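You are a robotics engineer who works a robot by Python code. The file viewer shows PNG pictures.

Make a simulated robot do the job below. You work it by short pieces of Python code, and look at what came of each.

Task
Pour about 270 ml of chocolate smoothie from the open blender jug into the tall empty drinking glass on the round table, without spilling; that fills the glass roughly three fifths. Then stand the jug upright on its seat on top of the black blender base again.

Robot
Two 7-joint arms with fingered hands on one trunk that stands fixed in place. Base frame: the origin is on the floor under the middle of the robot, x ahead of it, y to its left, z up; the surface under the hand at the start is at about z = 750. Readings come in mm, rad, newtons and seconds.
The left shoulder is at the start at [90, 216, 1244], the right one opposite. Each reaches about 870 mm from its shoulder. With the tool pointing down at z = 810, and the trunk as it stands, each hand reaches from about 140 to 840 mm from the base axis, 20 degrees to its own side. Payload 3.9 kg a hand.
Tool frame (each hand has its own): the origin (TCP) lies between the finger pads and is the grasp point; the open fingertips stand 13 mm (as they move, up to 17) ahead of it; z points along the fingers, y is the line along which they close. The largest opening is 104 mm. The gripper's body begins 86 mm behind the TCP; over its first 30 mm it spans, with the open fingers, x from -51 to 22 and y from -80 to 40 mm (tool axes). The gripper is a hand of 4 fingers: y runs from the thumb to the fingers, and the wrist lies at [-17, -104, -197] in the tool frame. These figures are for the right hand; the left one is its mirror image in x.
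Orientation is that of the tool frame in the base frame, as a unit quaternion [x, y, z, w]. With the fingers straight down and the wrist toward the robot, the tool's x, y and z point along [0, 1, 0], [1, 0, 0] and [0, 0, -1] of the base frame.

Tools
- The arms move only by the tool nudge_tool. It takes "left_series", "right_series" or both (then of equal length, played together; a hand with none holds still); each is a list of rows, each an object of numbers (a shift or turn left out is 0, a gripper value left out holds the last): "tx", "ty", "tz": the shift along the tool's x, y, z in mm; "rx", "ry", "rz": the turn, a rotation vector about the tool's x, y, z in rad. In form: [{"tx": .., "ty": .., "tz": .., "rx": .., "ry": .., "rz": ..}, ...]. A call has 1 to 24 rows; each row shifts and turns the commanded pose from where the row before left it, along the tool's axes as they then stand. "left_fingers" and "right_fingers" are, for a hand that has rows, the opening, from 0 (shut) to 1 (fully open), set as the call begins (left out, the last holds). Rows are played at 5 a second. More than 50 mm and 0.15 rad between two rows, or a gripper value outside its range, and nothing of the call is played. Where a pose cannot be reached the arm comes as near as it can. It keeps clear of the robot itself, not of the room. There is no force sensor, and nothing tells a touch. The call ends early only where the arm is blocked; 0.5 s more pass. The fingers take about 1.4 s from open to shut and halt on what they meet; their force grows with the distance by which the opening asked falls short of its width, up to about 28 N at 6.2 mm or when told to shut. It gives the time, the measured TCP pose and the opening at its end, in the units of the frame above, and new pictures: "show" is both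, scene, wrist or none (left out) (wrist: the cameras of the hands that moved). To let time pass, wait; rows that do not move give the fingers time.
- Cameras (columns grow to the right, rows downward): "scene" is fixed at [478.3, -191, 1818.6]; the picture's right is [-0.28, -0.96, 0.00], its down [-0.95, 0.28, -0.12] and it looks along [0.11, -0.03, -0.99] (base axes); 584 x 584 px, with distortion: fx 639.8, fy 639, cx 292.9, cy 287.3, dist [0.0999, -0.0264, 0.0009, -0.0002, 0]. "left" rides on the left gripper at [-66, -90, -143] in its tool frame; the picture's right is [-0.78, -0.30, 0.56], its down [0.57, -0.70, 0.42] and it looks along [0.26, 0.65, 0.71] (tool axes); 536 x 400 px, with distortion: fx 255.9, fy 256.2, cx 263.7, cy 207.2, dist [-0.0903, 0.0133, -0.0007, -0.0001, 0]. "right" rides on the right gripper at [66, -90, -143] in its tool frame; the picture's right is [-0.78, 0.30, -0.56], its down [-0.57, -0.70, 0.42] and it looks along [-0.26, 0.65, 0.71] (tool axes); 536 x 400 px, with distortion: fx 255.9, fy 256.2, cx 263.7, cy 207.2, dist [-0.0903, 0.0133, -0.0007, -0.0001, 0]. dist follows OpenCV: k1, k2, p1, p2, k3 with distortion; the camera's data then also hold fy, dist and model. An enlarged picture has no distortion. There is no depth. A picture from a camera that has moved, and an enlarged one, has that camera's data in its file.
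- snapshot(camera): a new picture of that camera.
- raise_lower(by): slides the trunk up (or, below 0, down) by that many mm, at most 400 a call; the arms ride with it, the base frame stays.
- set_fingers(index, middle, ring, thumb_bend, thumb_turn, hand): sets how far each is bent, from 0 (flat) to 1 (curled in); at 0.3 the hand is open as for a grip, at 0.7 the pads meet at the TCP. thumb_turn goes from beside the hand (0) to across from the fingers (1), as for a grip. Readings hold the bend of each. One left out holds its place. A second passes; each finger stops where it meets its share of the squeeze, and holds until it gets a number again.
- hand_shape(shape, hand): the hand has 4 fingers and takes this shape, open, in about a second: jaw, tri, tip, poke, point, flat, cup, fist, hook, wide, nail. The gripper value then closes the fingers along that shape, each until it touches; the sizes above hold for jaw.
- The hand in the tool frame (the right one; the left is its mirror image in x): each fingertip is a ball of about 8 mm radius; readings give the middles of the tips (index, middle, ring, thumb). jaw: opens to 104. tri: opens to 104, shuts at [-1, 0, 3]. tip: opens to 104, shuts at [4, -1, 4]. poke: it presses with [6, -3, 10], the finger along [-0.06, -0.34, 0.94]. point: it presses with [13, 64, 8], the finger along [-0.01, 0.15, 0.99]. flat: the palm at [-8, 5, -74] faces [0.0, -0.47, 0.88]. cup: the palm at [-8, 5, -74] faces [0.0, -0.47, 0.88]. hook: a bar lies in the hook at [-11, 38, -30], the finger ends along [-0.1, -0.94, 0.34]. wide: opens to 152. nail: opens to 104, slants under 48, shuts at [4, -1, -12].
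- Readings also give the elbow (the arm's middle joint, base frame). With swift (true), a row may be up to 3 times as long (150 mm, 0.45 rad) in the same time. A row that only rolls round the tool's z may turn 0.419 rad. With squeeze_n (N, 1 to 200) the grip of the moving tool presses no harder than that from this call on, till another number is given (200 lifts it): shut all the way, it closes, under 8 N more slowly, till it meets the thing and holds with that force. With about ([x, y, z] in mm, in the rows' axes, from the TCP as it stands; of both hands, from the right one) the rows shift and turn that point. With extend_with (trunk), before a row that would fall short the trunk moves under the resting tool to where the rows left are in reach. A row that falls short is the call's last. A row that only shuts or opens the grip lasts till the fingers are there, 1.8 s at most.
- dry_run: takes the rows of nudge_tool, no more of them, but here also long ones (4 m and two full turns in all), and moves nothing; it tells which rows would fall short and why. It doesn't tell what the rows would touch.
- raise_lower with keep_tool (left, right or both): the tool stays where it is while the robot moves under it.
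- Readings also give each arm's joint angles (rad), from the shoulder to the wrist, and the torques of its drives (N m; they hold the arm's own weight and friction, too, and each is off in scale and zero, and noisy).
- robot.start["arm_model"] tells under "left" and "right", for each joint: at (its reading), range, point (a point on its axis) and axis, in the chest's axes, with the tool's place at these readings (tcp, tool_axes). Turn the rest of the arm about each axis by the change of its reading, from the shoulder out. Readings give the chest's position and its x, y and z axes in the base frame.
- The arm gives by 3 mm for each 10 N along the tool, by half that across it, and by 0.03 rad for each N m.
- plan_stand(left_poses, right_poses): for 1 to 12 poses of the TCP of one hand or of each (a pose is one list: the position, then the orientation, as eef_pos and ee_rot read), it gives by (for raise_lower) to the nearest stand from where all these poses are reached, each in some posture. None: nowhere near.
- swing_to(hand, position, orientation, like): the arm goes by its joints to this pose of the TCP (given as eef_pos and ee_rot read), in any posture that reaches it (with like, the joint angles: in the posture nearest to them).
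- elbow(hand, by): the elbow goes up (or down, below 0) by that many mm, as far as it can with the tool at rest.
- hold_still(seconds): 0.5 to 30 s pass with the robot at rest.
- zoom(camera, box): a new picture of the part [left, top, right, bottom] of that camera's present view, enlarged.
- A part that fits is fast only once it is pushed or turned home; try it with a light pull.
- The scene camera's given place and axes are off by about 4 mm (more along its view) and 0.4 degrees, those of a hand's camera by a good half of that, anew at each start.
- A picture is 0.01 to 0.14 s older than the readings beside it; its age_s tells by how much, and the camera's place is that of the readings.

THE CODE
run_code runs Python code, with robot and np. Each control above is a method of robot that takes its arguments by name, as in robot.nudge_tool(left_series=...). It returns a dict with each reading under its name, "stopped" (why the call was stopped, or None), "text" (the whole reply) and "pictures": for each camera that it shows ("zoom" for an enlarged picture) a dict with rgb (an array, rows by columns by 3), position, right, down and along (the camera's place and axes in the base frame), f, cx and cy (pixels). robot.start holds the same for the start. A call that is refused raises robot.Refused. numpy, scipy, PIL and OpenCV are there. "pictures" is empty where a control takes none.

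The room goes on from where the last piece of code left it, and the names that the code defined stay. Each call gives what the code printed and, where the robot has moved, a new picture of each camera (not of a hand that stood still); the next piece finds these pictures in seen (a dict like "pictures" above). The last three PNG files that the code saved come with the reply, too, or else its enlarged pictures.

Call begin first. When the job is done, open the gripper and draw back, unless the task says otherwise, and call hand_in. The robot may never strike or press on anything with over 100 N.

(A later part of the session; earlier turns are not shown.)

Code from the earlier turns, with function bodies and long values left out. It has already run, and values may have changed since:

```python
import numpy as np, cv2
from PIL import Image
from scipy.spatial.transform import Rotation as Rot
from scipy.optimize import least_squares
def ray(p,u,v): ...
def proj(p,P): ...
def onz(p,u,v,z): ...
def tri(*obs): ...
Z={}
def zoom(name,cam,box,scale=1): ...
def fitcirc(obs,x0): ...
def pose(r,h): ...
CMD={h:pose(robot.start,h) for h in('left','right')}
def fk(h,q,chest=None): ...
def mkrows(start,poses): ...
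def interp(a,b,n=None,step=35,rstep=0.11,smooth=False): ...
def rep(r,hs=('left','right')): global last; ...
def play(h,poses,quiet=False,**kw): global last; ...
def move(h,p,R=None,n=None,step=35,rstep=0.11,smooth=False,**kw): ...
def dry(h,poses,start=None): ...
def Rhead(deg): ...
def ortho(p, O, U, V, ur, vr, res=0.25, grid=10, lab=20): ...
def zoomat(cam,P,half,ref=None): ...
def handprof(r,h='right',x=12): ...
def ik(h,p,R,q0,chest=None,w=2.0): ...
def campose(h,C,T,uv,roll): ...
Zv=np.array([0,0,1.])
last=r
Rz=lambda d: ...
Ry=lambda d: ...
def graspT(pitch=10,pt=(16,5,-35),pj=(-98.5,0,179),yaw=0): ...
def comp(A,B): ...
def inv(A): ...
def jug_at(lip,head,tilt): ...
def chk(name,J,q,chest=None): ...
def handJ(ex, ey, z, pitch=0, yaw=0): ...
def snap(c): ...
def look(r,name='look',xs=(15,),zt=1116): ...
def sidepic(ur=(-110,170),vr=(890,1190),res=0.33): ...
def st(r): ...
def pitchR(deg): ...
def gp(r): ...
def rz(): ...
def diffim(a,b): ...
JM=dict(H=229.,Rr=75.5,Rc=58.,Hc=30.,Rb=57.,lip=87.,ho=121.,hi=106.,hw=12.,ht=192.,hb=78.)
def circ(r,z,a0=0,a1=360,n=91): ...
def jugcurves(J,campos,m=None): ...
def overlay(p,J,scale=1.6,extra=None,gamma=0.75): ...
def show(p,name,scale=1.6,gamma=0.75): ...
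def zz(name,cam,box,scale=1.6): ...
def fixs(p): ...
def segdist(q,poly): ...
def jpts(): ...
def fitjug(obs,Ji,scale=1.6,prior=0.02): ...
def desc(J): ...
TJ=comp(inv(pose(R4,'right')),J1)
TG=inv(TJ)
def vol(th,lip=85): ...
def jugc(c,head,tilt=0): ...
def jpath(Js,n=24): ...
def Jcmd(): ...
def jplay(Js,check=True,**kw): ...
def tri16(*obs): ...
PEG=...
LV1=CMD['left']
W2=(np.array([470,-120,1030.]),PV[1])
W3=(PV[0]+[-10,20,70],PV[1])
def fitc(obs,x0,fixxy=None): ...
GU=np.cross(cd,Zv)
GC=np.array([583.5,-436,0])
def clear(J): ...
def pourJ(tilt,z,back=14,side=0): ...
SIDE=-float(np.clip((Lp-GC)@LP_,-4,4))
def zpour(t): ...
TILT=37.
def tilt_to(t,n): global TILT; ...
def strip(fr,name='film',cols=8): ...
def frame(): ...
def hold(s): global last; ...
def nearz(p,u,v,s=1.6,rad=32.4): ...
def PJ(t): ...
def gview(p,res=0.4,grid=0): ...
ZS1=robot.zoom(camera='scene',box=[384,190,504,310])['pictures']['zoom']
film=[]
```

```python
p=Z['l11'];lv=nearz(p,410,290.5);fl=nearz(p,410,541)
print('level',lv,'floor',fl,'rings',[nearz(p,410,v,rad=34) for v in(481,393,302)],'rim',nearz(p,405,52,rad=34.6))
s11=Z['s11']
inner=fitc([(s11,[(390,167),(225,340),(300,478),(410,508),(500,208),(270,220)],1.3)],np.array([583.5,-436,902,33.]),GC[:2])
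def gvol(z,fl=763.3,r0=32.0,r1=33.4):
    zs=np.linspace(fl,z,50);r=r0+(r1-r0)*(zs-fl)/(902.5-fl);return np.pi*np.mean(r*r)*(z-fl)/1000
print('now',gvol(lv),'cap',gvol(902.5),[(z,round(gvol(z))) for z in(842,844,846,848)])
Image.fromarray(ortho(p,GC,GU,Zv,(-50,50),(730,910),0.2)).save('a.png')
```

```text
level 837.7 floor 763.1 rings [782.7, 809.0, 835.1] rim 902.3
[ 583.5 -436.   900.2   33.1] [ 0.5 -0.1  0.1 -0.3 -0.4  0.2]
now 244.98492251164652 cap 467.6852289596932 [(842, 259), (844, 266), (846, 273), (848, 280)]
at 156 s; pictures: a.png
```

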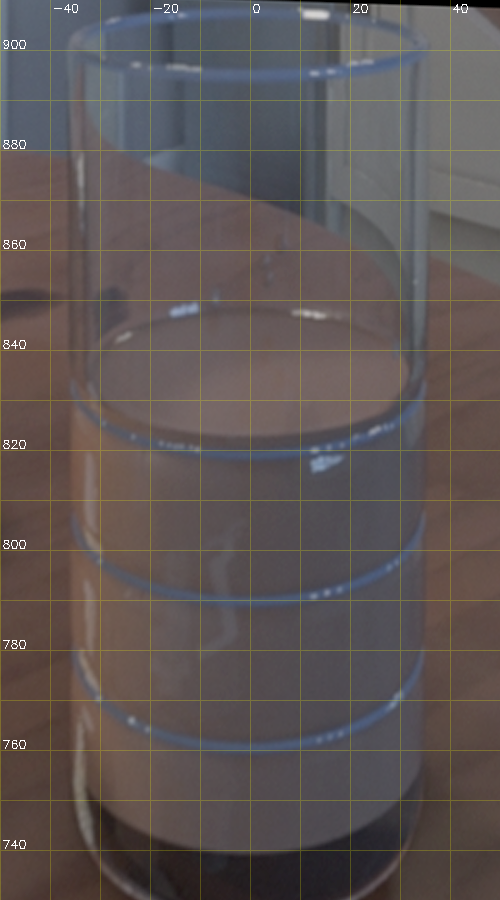

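```python
film=[]
tilt_to(50.8,6)
r=tilt_to(52.2,4);frame();frame();frame()
r=tilt_to(46,4);frame();hold(1);frame();hold(1);frame()
st(last)
strip(film,cols=6)
zz('l12','left',[295,190,405,335],1.6)
```

```text
right t 165.6 pos [ 540.3 -573.7  999.9] dpos [0.4 0.  0.5] drot [ 0.13  0.39 -0.14] q [-0.346, 1.15, 0.033, 1.372, 0.103, 0.51, 2.189] w 87.5 bend [0.95, 1.0, 1.0, 0.35, 0.1]
  tips [[6.5, -14.9, -46.8], [-11.5, -17.2, -59.5], [-30.1, -9.8, -61.7]] tq [13.98, 27.91, 17.43, 5.29, 1.31, 2.29, 0.49] chest [3.6, -2.6, 1224.4]
at 166 s; pictures: scene, film.png, l12.png
```

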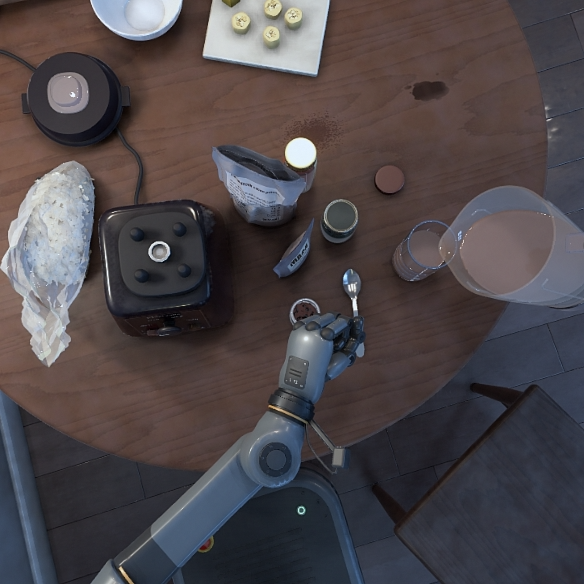

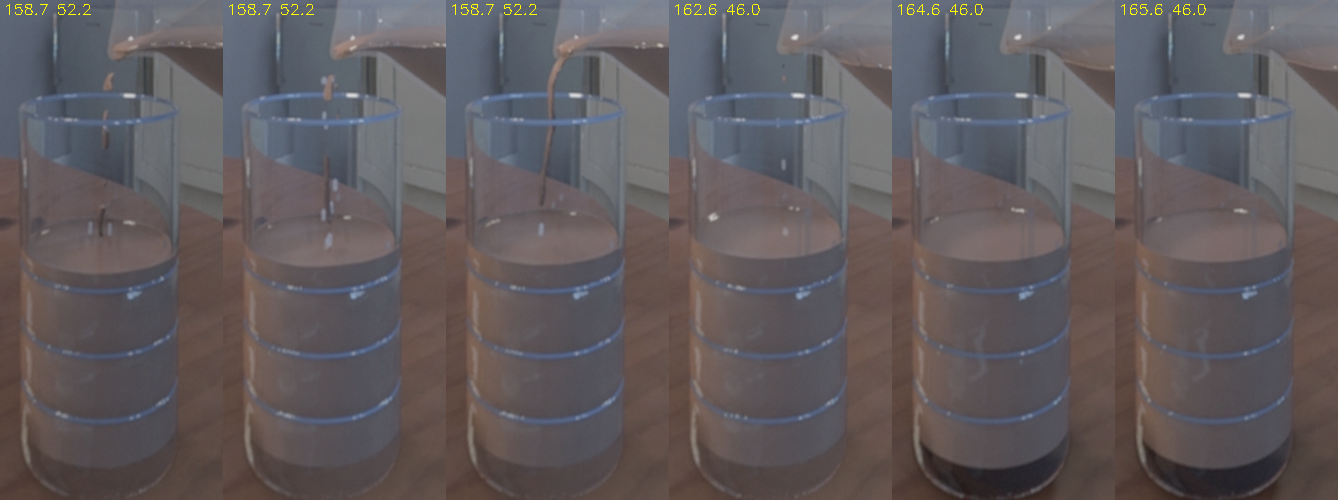

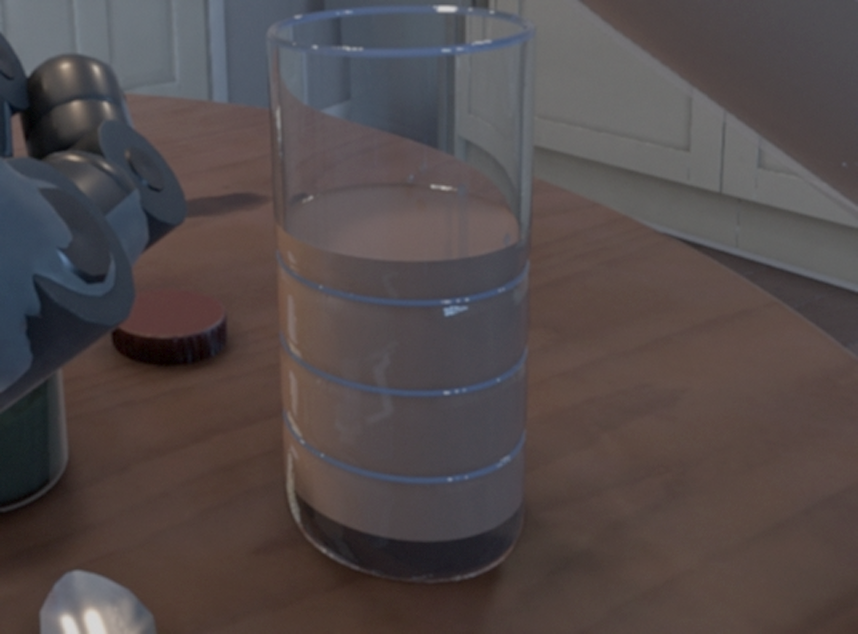

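```python
lv=nearz(Z['l12'],410,261);print('level',lv,'ml',gvol(lv),'fraction',gvol(lv)/gvol(902.5))
s=np.arange(1,21)/20;s=s*s*(3-2*s)
Js=[pourJ(46-16*k,zpour(46-16*k)+3*k,7+5*k,SIDE) for k in s];print([clear(j) for j in Js[::3]])
r=jplay(Js);hold(2);st(last)
Js=jpath([Jcmd(),pourJ(19,1120,18),jugc((520,-545,990),65,7)]);print([clear(j) for j in Js[::3]])
ra=rz();r=jplay(Js);st(r);rb=rz();Image.fromarray(diffim(ra,rb)).save('rr.png')
```

```text
level 846.0 ml 273.0207893393068 fraction 0.5837703917795461
[(11.7, 36.1), (12.1, 32.8), (13.8, 27.9), (18.7, 27.3), (31.0, 40.0), (41.8, 54.7), (47.0, 62.9)]
right t 172.1 pos [ 531.3 -592.4 1031.1] dpos [-0.1 -0.4 -0.4] drot [-0.15  0.42 -0.07] q [-0.318, 1.115, 0.047, 1.311, 0.227, 0.646, 2.295] w 87.5 bend [0.95, 1.0, 1.0, 0.35, 0.1]
  tips [[6.5, -14.9, -46.8], [-11.5, -17.2, -59.5], [-30.2, -10.1, -62.6]] tq [13.67, 28.76, 17.2, 5.5, 1.61, 2.69, 0.69] chest [3.6, -2.5, 1224.4]
[(48.0, 64.5), (56.3, 78.2), (69.7, 104.0), (81.4, 136.1), (81.1, 168.2), (75.8, 196.0), (79.1, 217.2), (85.1, 230.1)]
right t 177.1 pos [ 517.4 -585.1 1178.6] dpos [-0.2  1.   0.1] drot [-0.47  0.17  0.13] q [-0.463, 1.105, 0.34, 1.606, 0.396, 0.517, 2.539] w 87.1 bend [0.95, 1.0, 1.0, 0.35, 0.1]
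  tips [[7.5, -16.4, -48.0], [-11.5, -17.2, -59.5], [-30.2, -10.1, -62.6]] tq [12.96, 23.83, 17.55, 6.67, 1.21, 2.68, 1.03] chest [3.5, -2.3, 1224.4]
at 177 s; pictures: scene, right, rr.png
```

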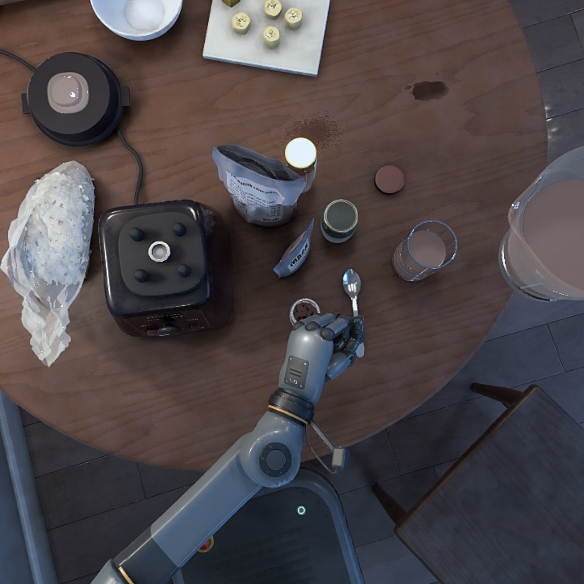

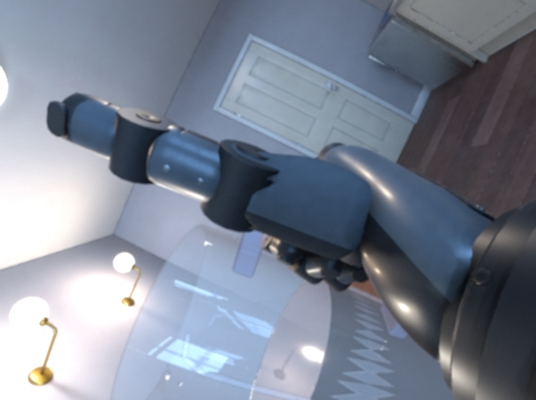

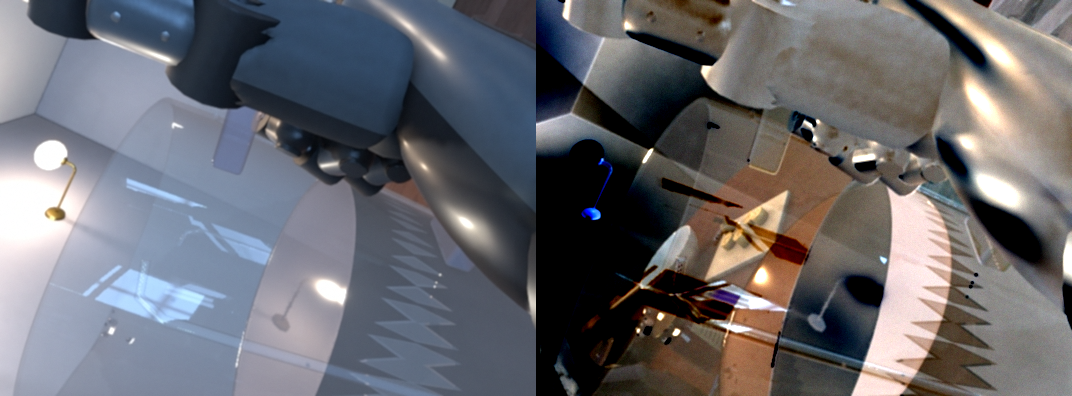

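```python
zz('s13','scene',[370,180,550,360],1.4)
zz('l13','left',[280,170,536,390],1.6)
Wc=(np.array([520,70,1060.]),LV1[1])
path=interp(CMD['left'],W3,step=18)+interp(W3,W2,step=28)+interp(W2,Wc,step=28)
d=dry('left',[W3,W2,Wc,LV1])
if 'every row is in reach' in d['text']:
    r=play('left',path);r=move('left',*LV1,step=15);rep(r,('right',))
```

```text
every row is in reach
left fingertips at the last pose, as now bent (base frame): [[553.0, 143.0, 1032.0], [558.0, 157.0, 1020.0], [559.0, 175.0, 1011.0], [584.0, 111.0, 1033.0]]
left t 182.1 pos [ 521.2   70.2 1060.2] dpos [1.2 0.2 0.2] drot [ 0.29  0.24 -0.07] q [0.033, 0.937, -0.597, 2.278, -0.508, -0.419, 1.866] w 0.2 bend [1.0, 1.0, 1.0, 0.86, 0.84]
left t 183.9 pos [587.9 112.5 998.7] dpos [-0.1 -0.  -0.9] drot [ 0.29  0.24 -0.07] q [0.047, 0.777, -0.501, 1.934, -0.525, -0.124, 1.82] w 0.2 bend [1.0, 1.0, 1.0, 0.86, 0.84]
right t 183.9 pos [ 519.1 -586.8 1177.3] dpos [ 1.5 -0.7 -1.2] drot [0.05 0.21 0.04] q [-0.464, 1.105, 0.344, 1.611, 0.4, 0.51, 2.546] w 87.1 bend [0.95, 1.0, 1.0, 0.35, 0.1]
at 184 s; pictures: scene, left, s13.png, l13.png
```

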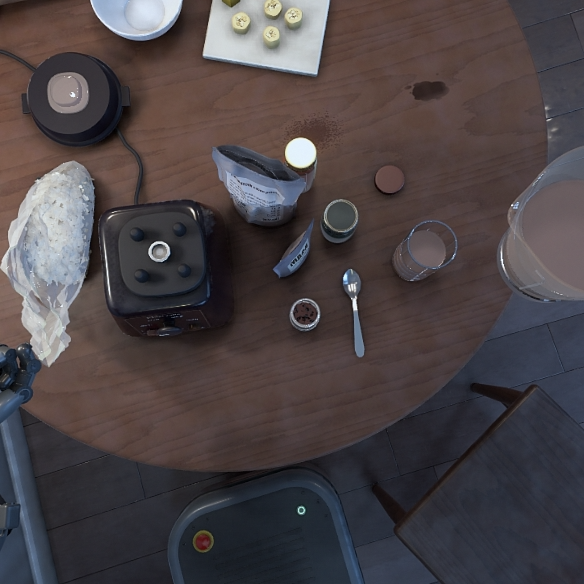

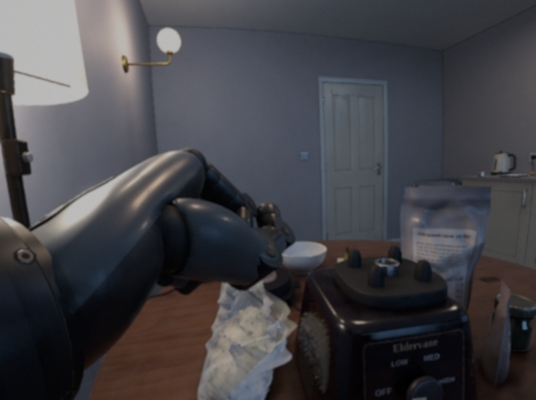

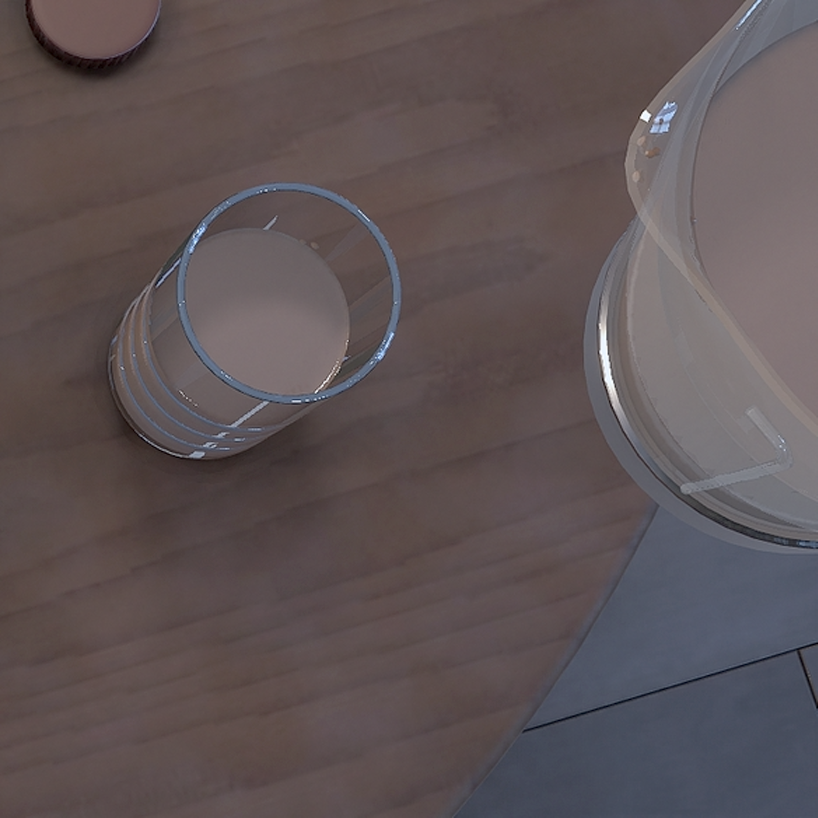

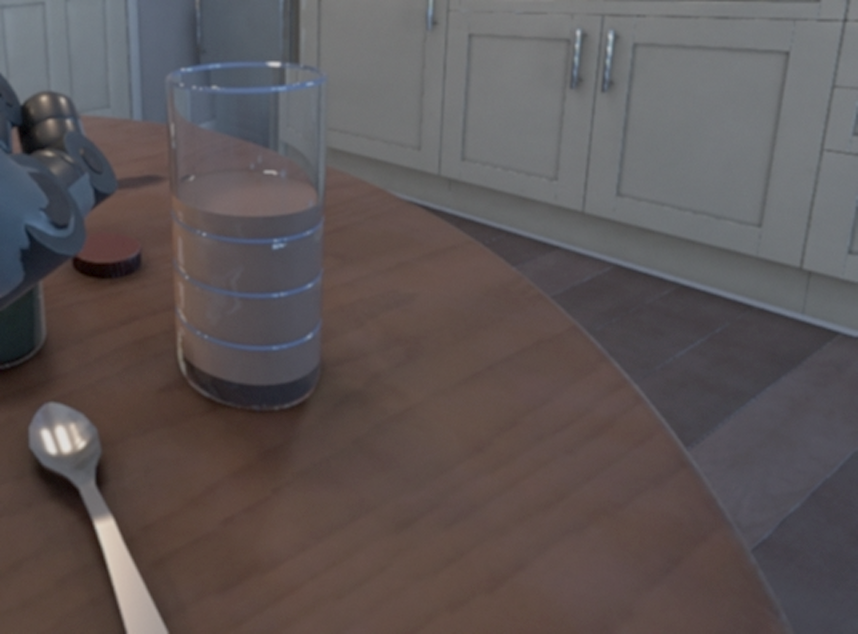

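```python
q=last['right_joint angles']
for c,hd,tl in(((556,-400,1000),64,6),((572,-250,1002),62,5),((600,-130,1000),57,3),((676,-61,985),52,0),((676,-61,924),52,0)):
    q=chk(str(c),jugc(c,hd,tl),q)
r=jplay(jpath([Jcmd(),jugc((556,-400,1000),64,6),jugc((572,-250,1002),62,5)]));st(r)
ra=rz()
r=jplay(jpath([Jcmd(),jugc((590,-160,1002),58,4),jugc((628,-92,998),55,2),jugc((674,-62,985),52,0)]))
if r: 
    hold(2);st(last);rb=rz()
    R8=last;J=comp(pose(last,'right'),TJ);desc(J)
    zz('s14','scene',[30,110,260,340]);zz('l14','left',[280,10,536,320]);
    Image.fromarray(overlay(Z['l14'],J)).save('a.png')
```

```text
(556, -400, 1000) [ 551. -444. 1188.] [-0.31  0.78  0.28  2.    0.19  0.09  2.42] 0.0 0.51 [[16.0, -432.0, 1026.0], [349.0, -493.0, 1108.0]]
(572, -250, 1002) [ 564. -297. 1189.] [-0.16  0.36  0.02  2.22 -0.17 -0.22  2.31] 0.0 0.29 [[52.0, -326.0, 951.0], [361.0, -337.0, 1107.0]]
(600, -130, 1000) [ 585. -181. 1185.] [-0.09 -0.19 -0.2   2.14 -0.61 -0.24  2.14] 0.0 0.21 [[78.0, -164.0, 938.0], [380.0, -202.0, 1099.0]]
(676, -61, 985) [ 650. -118. 1167.] [ 0.1  -0.37 -0.07  1.79 -1.55 -0.14  2.97] 19.1 0.03 [[127.0, -116.0, 957.0], [441.0, -125.0, 1093.0]]
(676, -61, 924) [ 650. -118. 1106.] [ 0.03 -0.37 -0.05  1.76 -1.54 -0.08  2.97] 45.5 0.03 [[110.0, -118.0, 954.0], [435.0, -137.0, 1059.0]]
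right t 189.8 pos [ 564.2 -297.  1186.6] dpos [-0.2 -0.3 -2.5] drot [-0.3   0.25  0.15] q [-0.162, 0.351, 0.031, 2.234, -0.096, -0.234, 2.225] w 87.7 bend [0.95, 1.0, 1.0, 0.35, 0.1]
  tips [[7.5, -16.4, -48.0], [-11.7, -17.2, -59.7], [-30.2, -10.1, -62.6]] tq [15.73, 5.8, 6.32, 15.7, -0.54, 3.59, 1.06] chest [3.1, -0.9, 1223.1]
right hand would fall short: row 18, 19, 20, 21, 22 (row 18: the arm would meet the robot's body; short by 9.0 mm and 0.017 rad; another posture of the arm reaches the last pose; with extend_with the robot looks for a place from which the rows are in reach)
right fingertips at the last pose, as now bent (base frame): [[602.0, -130.0, 1154.0], [597.0, -131.0, 1132.0], [605.0, -133.0, 1114.0], [542.0, -144.0, 1235.0]]
at 190 s; pictures: scene, right, 256_zoom.png
```

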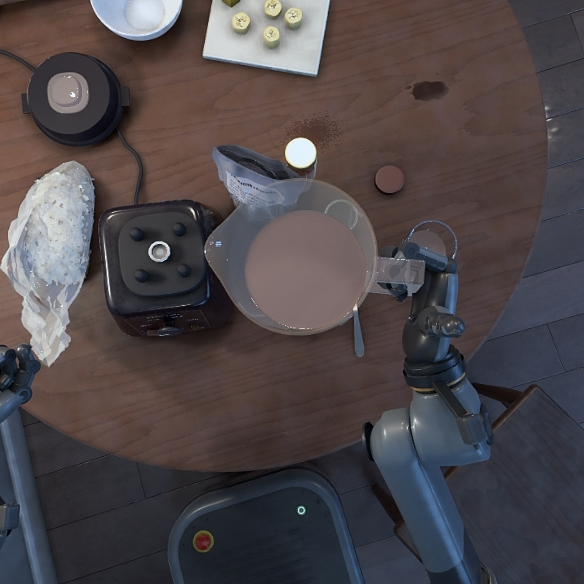

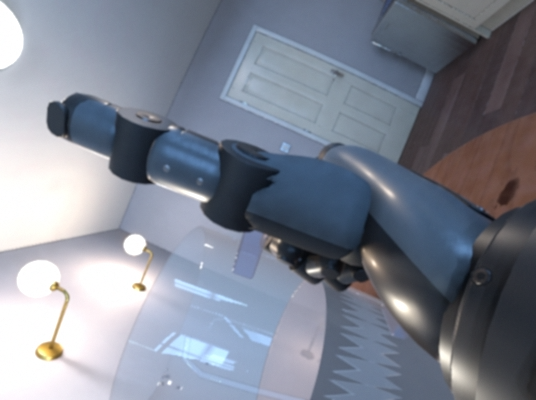

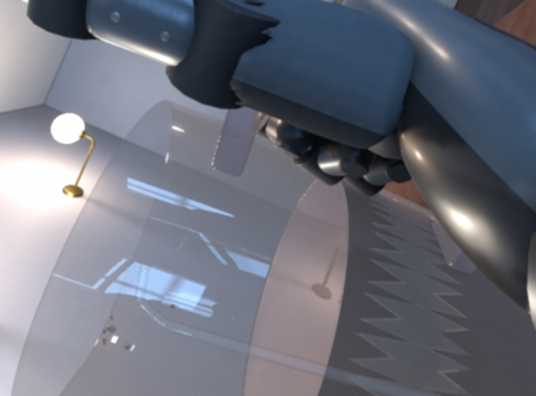

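```python
for hd in(58,62,66,70,74):
    Js=[jugc((590,-160,1002),(62+hd)/2,4),jugc((628,-92,998),hd,2),jugc((676,-61,985),hd,0),jugc((676,-61,945),hd,0),jugc((676,-61,905),hd,0)]
    d=robot.dry_run(right_series=mkrows(CMD['right'],[comp(j,TG) for j in Js]));print(hd,d['text'].split('\n')[0][:200])
    q=last['right_joint angles']
    for j in Js[1:]: q=chk('  ',j,q)
```

```text
58 right hand would fall short: row 3, 4, 5 (row 3: the arm would meet the robot's body; short by 30.0 mm and 0.017 rad; another posture of the arm reaches the last pose; with extend_with the robot looks
   [ 612. -146. 1182.] [-0.02 -0.36 -0.19  2.03 -0.57 -0.18  1.98] 0.0 0.05 [[98.0, -118.0, 954.0], [408.0, -169.0, 1094.0]]
   [ 657. -121. 1167.] [ 0.13 -0.37 -0.01  1.76 -1.4  -0.01  2.87] 9.1 0.03 [[134.0, -117.0, 959.0], [452.0, -146.0, 1083.0]]
   [ 657. -121. 1127.] [ 0.08 -0.37 -0.08  1.81 -0.26 -0.    1.71] 18.9 0.03 [[122.0, -116.0, 958.0], [457.0, -161.0, 1033.0]]
   [ 657. -121. 1087.] [ 0.02 -0.37 -0.09  1.86  0.65  0.01  0.8 ] 6.8 0.03 [[109.0, -116.0, 955.0], [457.0, -144.0, 988.0]]
62 right hand would fall short: row 3, 4, 5 (row 3: the arm would meet the robot's body; short by 15.0 mm and 0.017 rad; another posture of the arm reaches the last pose; with extend_with the robot looks
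   [ 616. -147. 1182.] [ 0.01 -0.21 -0.19  2.03 -0.47 -0.21  2.04] 0.0 0.19 [[105.0, -157.0, 942.0], [414.0, -184.0, 1094.0]]
   [ 661. -122. 1167.] [ 0.14 -0.36 -0.09  1.82 -0.5  -0.09  1.98] 0.0 0.04 [[137.0, -117.0, 960.0], [461.0, -156.0, 1075.0]]
   [ 661. -122. 1127.] [ 0.1  -0.37 -0.08  1.78 -0.33  0.    1.81] 1.0 0.03 [[126.0, -116.0, 958.0], [461.0, -157.0, 1035.0]]
   [ 661. -122. 1087.] [ 0.07 -0.37 -0.06  1.7  -0.3   0.11  1.78] 0.0 0.03 [[119.0, -116.0, 957.0], [461.0, -156.0, 995.0]]
66 right hand would fall short: row 3, 4, 5 (row 3: the arm would meet the robot's body; short by 9.0 mm and 0.0 rad; another posture of the arm reaches the last pose; with extend_with the robot looks fo
   [ 620. -148. 1182.] [ 0.04 -0.08 -0.2   2.03 -0.37 -0.22  2.08] 0.0 0.32 [[113.0, -194.0, 937.0], [421.0, -199.0, 1094.0]]
   [ 665. -123. 1167.] [ 0.16 -0.22 -0.12  1.82 -0.4  -0.11  2.03] 0.0 0.18 [[146.0, -153.0, 950.0], [468.0, -171.0, 1075.0]]
   [ 665. -123. 1127.] [ 0.12 -0.25 -0.1   1.75 -0.39  0.    2.  ] 0.0 0.15 [[134.0, -148.0, 949.0], [468.0, -171.0, 1035.0]]
   [ 665. -123. 1087.] [ 0.09 -0.27 -0.08  1.67 -0.37  0.12  1.97] 0.0 0.14 [[126.0, -144.0, 948.0], [468.0, -171.0, 995.0]]
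70 every row is in reach
   [ 624. -148. 1182.] [ 0.06  0.04 -0.2   2.03 -0.27 -0.22  2.12] 0.0 0.44 [[121.0, -229.0, 936.0], [429.0, -213.0, 1094.0]]
   [ 669. -123. 1167.] [ 0.19 -0.1  -0.15  1.82 -0.29 -0.12  2.07] 0.0 0.3 [[155.0, -188.0, 946.0], [476.0, -185.0, 1075.0]]
   [ 669. -123. 1127.] [ 0.14 -0.12 -0.14  1.75 -0.29 -0.01  2.04] 0.0 0.28 [[142.0, -182.0, 943.0], [476.0, -185.0, 1035.0]]
   [ 669. -123. 1087.] [ 0.11 -0.14 -0.13  1.66 -0.28  0.1   2.01] 0.0 0.26 [[134.0, -178.0, 942.0], [476.0, -185.0, 995.0]]
74 every row is in reach
   [ 628. -149. 1182.] [ 0.09  0.16 -0.21  2.02 -0.17 -0.2   2.15] 0.0 0.5 [[129.0, -261.0, 940.0], [438.0, -226.0, 1094.0]]
   [ 674. -124. 1167.] [ 0.21  0.02 -0.18  1.81 -0.19 -0.11  2.1 ] 0.0 0.43 [[164.0, -222.0, 946.0], [485.0, -198.0, 1075.0]]
   [ 674. -124. 1127.] [ 0.17 -0.   -0.18  1.73 -0.18 -0.01  2.07] 0.0 0.4 [[151.0, -216.0, 943.0], [485.0, -198.0, 1035.0]]
   [ 674. -124. 1087.] [ 0.14 -0.02 -0.17  1.65 -0.17  0.1   2.04] 0.0 0.38 [[143.0, -211.0, 941.0], [485.0, -198.0, 995.0]]
at 190 s; pictures: scene
```

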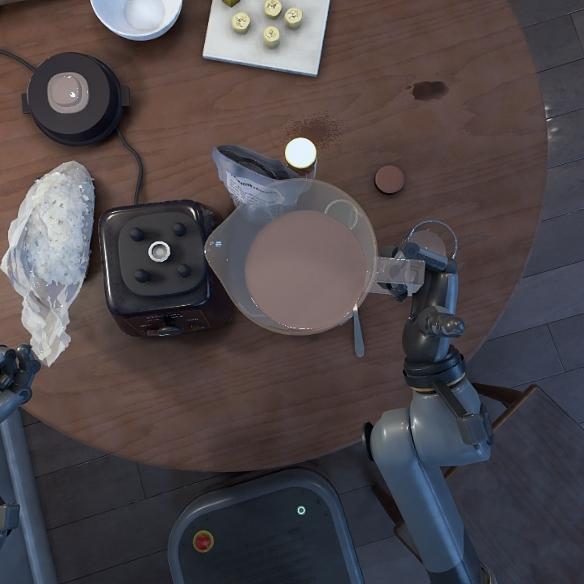

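```python
r=jplay(jpath([Jcmd(),jugc((590,-160,1002),66,4),jugc((628,-92,998),69,2),jugc((674,-62,985),70,0)]))
if r: 
    hold(2);st(last)
    R8=last;J=comp(pose(last,'right'),TJ);desc(J)
    zz('s14','scene',[20,100,260,340]);zz('l14','left',[280,10,536,320]);
    zz('l14b','left',[315,190,465,305])
```

```text
right t 197.4 pos [ 667.6 -123.8 1164.8] dpos [ 0.2  0.6 -2.6] drot [-0.21  0.16 -0.1 ] q [0.188, -0.038, -0.152, 1.758, -0.691, -0.07, 2.519] w 87.3 bend [0.95, 1.0, 1.0, 0.35, 0.1]
  tips [[7.5, -16.4, -48.0], [-11.7, -17.2, -59.7], [-29.8, -9.7, -62.3]] tq [22.7, -4.91, -0.31, 16.6, -0.13, 3.02, 1.07] chest [3.1, 0.1, 1221.6]
jug bottom [673.8 -62.  982.1] lip [ 704.3   20.5 1210.7] head 69.9 tilt 0.3 roll(left+) -0.1
at 197 s; pictures: scene, right, s14.png, l14.png, l14b.png
```

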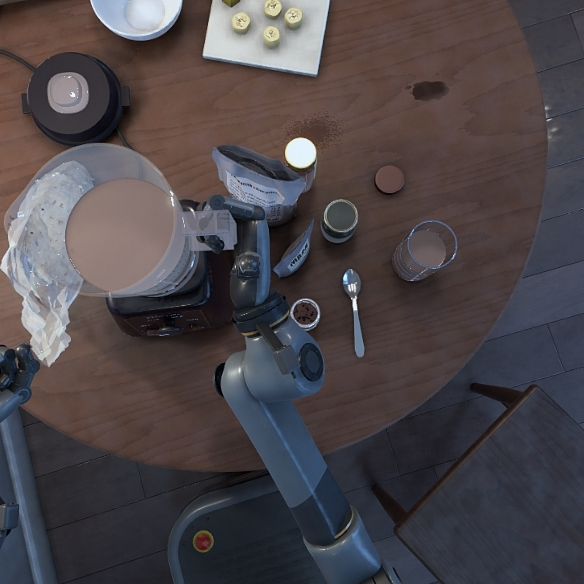

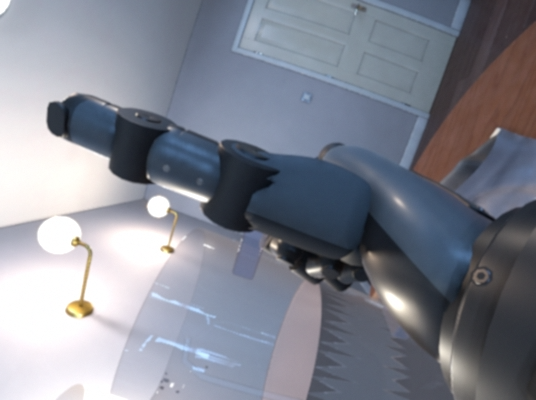

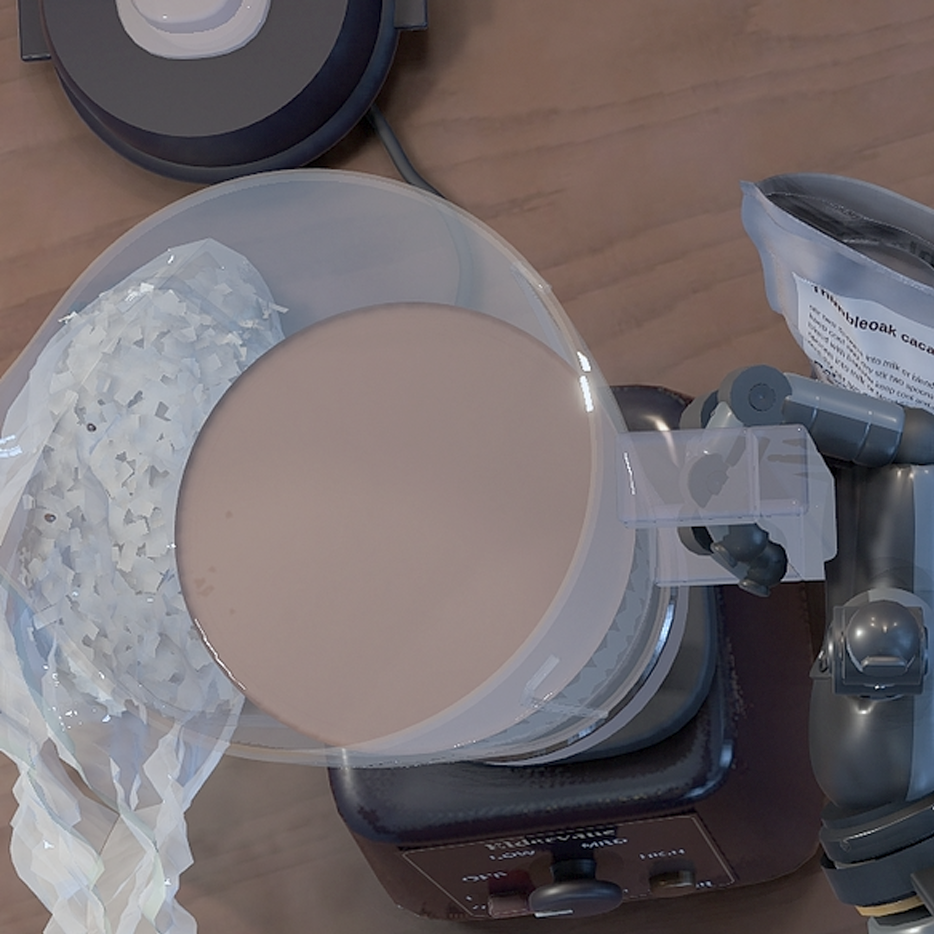

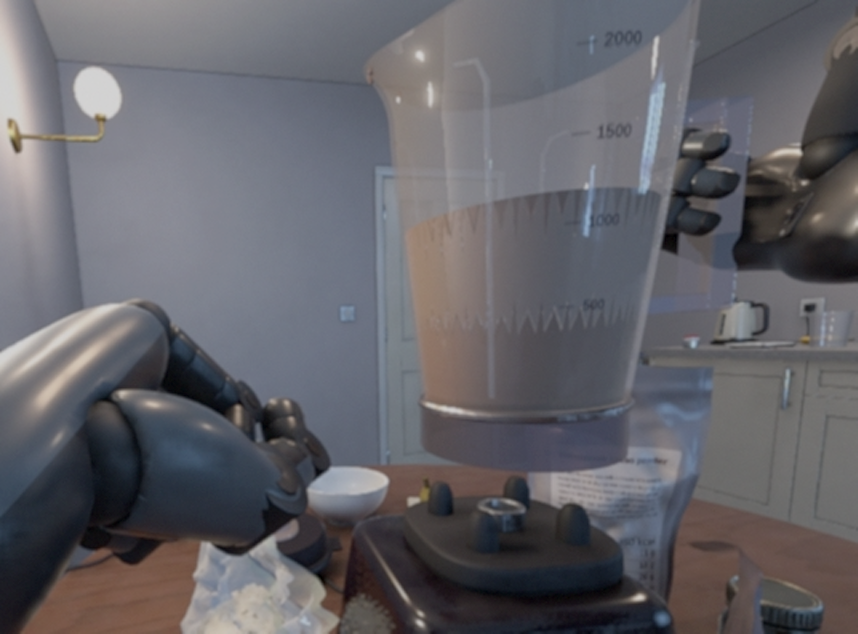

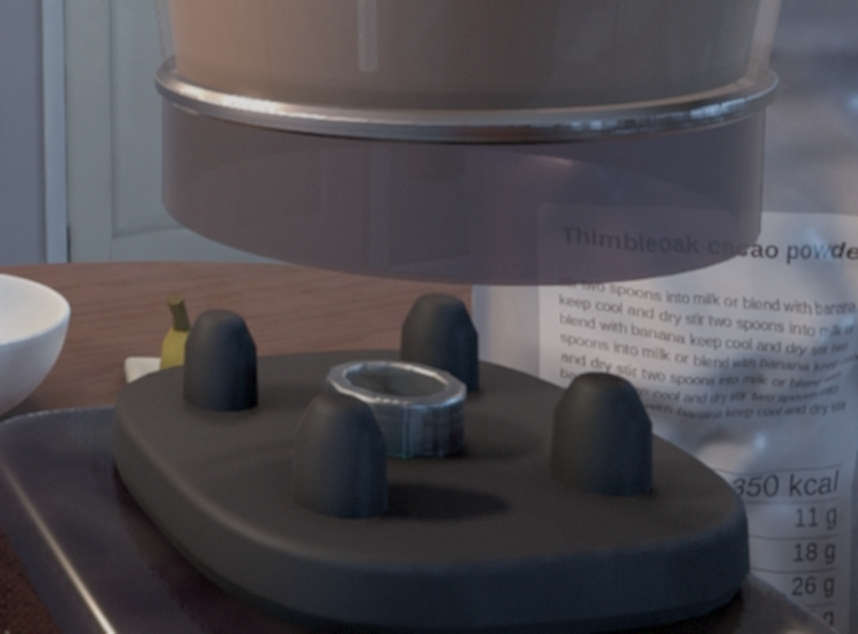

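```python
PEGS=np.array([p[0] for p in PEG]+[[675.8,-60.5,939]])
def regleft(p,uv,scale=1.6,idx=range(5)):
    uv=(np.array(uv,float)+.5)/scale-.5
    def res(x):
        q=dict(p);q['position']=p['position']+x;return np.r_[((proj(q,PEGS[list(idx)])-uv)*350/p['f']).ravel(),0.15*x]
    s=least_squares(res,np.zeros(3));print('cam shift',s.x.round(1),s.fun[:-3].round(1));return s.x
def shifted(p,x):
    q=dict(p);q['position']=p['position']+x;return q
dx=regleft(Z['l14b'],[(218,313),(440,297),(339,396),(601,377),(397,379)])
obs=[(Z['s14'],dict(rim=[(310,168),(400,181),(480,222),(550,293),(595,385),(603,470),(575,590),(500,690),(400,752),(310,763),(230,752),(150,716),(200,192),(120,245),(60,625),(30,625)][:-2],tR=(808,426),tL=(808,514),bot=[(685,625),(660,685),(610,735),(560,760)])),
(shifted(Z['l14'],dx),dict(lip=(366,68),sil=[(692,60),(676,160),(652,280),(638,360),(398,190),(412,300),(420,380)],tL=(754,98),bL=(733,308),rim=[(400,35),(440,8),(520,102),(580,82),(640,48)])),
(shifted(Z['l14b'],dx),dict(bot=[(165,207),(200,237),(300,266),(400,280),(500,286),(600,284),(700,270),(750,252)],ring=[(220,118),(300,132),(400,140),(500,143),(600,139),(700,126)]))]
JM0=dict(JM)
best=None
def fitdims(obs,J):
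    keys=['H','Rr','Rc','Hc','Rb','lip','ho','ht','hb'];x0=np.array([JM0[k] for k in keys])
    def mk(x): return J[0]+x[:3],Rot.from_rotvec(x[3:6]/200).as_matrix()@J[1]
    def res(x):
        JM.update(zip(keys,x0+x[6:]));Jx=mk(x);r=[]
        for p,d in obs:
            p=fixs(p);cs=jugcurves(Jx,p['position']);k=np.linalg.norm(Jx[0]+Jx[1][:,2]*120-p['position'])/p['f']
            for nm,pts in d.items():
                pts=(np.atleast_2d(np.array(pts,float))+.5)/1.6-.5
                if nm in jpts(): r+=list(k*(proj(p,Jx[0]+Jx[1]@np.array(jpts()[nm]))[0]-pts[0]))
                elif nm=='sil': r+=[k*min((segdist(q,proj(p,cs[n])) for n in('silA','silB')),key=abs) for q in pts]
                else:
                    pl=proj(p,cs[nm]);r+=[k*segdist(q,pl) for q in pts]
        return np.r_[r,0.02*x[:6],0.3*x[6:]]
    s=least_squares(res,np.zeros(15),loss='soft_l1',f_scale=1.0);res(s.x);print(np.round(s.fun[:-15],1),{k:round(v,1) for k,v in JM.items()});Jx=mk(s.x);desc(Jx);return Jx
J2=fitdims(obs,J)
Image.fromarray(overlay(fixs(Z['s14']),J2)).save('a.png');Image.fromarray(overlay(shifted(Z['l14'],dx),J2)).save('b.png');Image.fromarray(overlay(shifted(Z['l14b'],dx),J2)).save('c.png')
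```

```text
cam shift [ 0.  -0.7  0.4] [ 0.5  0.  -0.3 -0.1  0.2  0.2  0.4 -0.2 -0.7  0.1]
[ 0.9  0.5 -0.5 -1.2 -0.6 -1.  -0.2  0.4  1.7 -0.  -0.9 -1.7  0.7 -0.4
 -0.5 -0.3  0.5  0.4 -1.1 -0.9 -0.4  0.7 -0.1 -3.1  1.4  2.3  0.1 -0.
 -0.2  1.1  0.4 -0.1 -0.2  0.2 -0.1 -0.8  0.2 -0.  -0.3  1.2  0.8  0.5
 -0.  -0.3 -0.3 -0.3 -0.1  0.6 -0.   0.1  0.1  0.3  0.1 -0.4] {'H': np.float64(227.9), 'Rr': np.float64(74.2), 'Rc': np.float64(57.4), 'Hc': np.float64(27.6), 'Rb': np.float64(57.0), 'lip': np.float64(87.5), 'ho': np.float64(119.4), 'hi': 106.0, 'hw': 12.0, 'ht': np.float64(189.0), 'hb': np.float64(76.9)}
jug bottom [665.9 -62.2 983.5] lip [ 681.1   29.1 1210.3] head 76.2 tilt 1.3 roll(left+) 1.8
at 197 s; pictures: a.png, b.png, c.png
```

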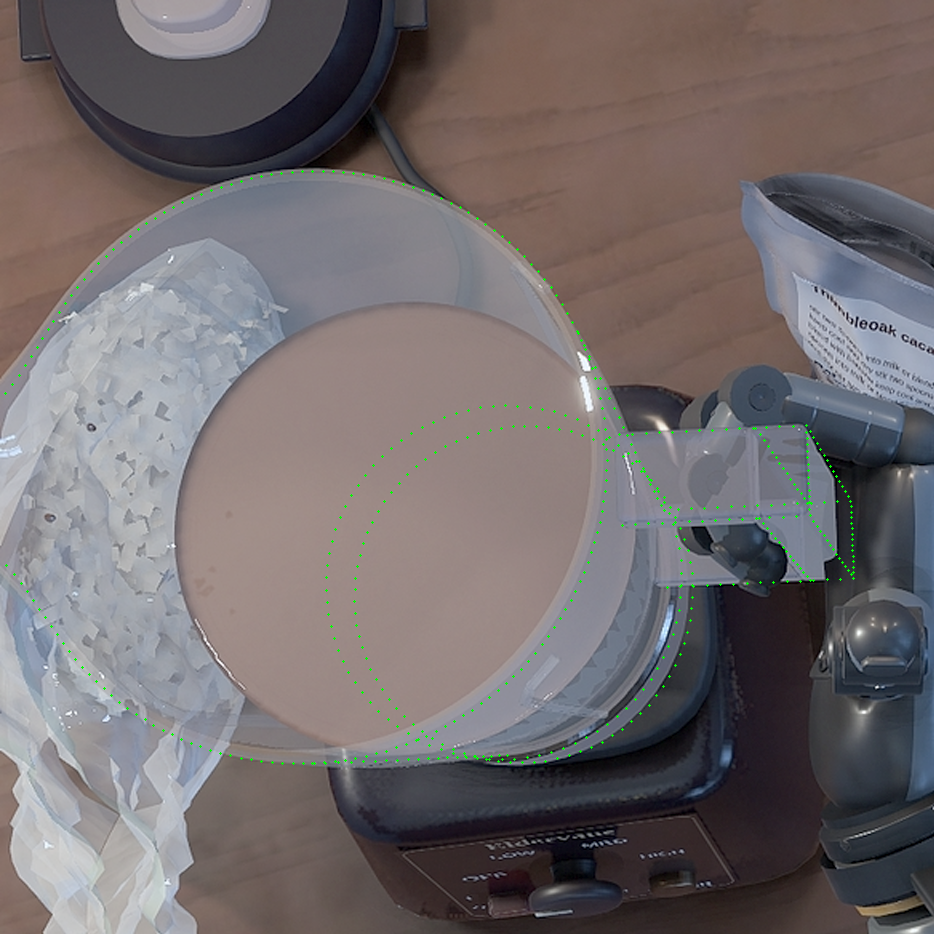

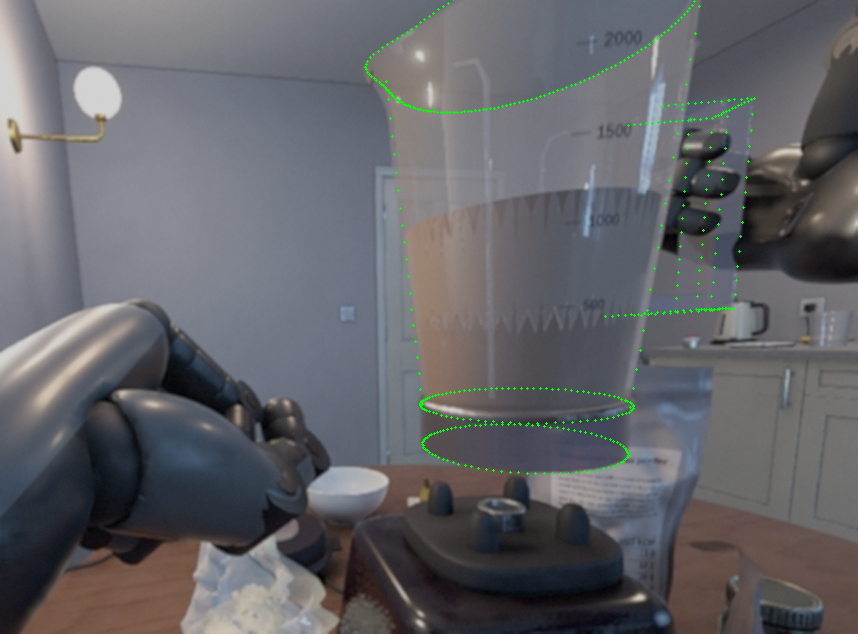

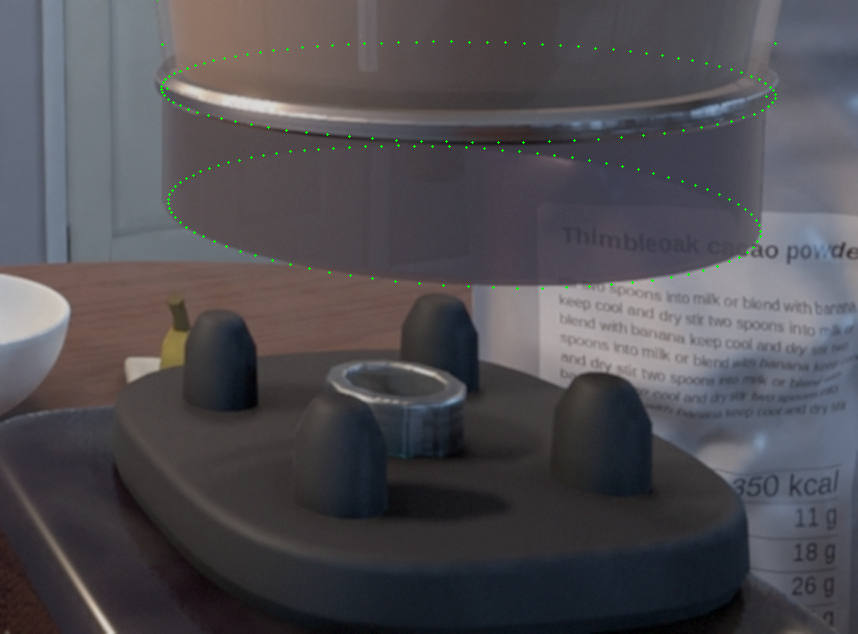

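```python
TJ=comp(inv(pose(R8,'right')),J2);TG=inv(TJ)
HS=75.
tgt=jugc((676.2,-60.6,957),HS,0)
d=robot.dry_run(right_series=mkrows(CMD['right'],[comp(j,TG) for j in(tgt,jugc((676.2,-60.6,930),HS,0),jugc((676.2,-60.6,905),HS,0))]));print(d['text'][:200])
r=jplay(jpath([Jcmd(),jugc((675,-61,975),HS+.5,.3),tgt],n=14))
if r:
    hold(1.5);st(last);R9=last;J=comp(pose(last,'right'),TJ);desc(J)
    zz('s15','scene',[20,100,260,340]);zz('l15','left',[280,10,536,320]);zz('l15b','left',[315,200,465,315])
```

```text
right hand would fall short: row 2, 3 (row 2: the arm would meet the robot's body; short by 20.0 mm and 0.0 rad; another posture of the arm reaches the last pose; with extend_with the robot looks for 
right t 202.7 pos [ 682.3 -128.3 1135.5] dpos [ 1.4 -0.6 -0.7] drot [-0.09  0.3   0.1 ] q [0.19, -0.133, -0.089, 1.672, -0.696, 0.0, 2.466] w 87.4 bend [0.95, 1.0, 1.0, 0.35, 0.1]
  tips [[7.5, -16.4, -48.0], [-11.7, -17.2, -59.7], [-29.8, -9.7, -62.3]] tq [23.41, -5.7, -2.24, 17.04, 0.0, 3.19, 1.14] chest [3.2, 0.1, 1221.6]
jug bottom [676.5 -61.5 956.2] lip [ 700.1   22.9 1184.9] head 75.1 tilt 0.2 roll(left+) -0.3
at 203 s; pictures: scene, right, s15.png, l15.png, l15b.png
```

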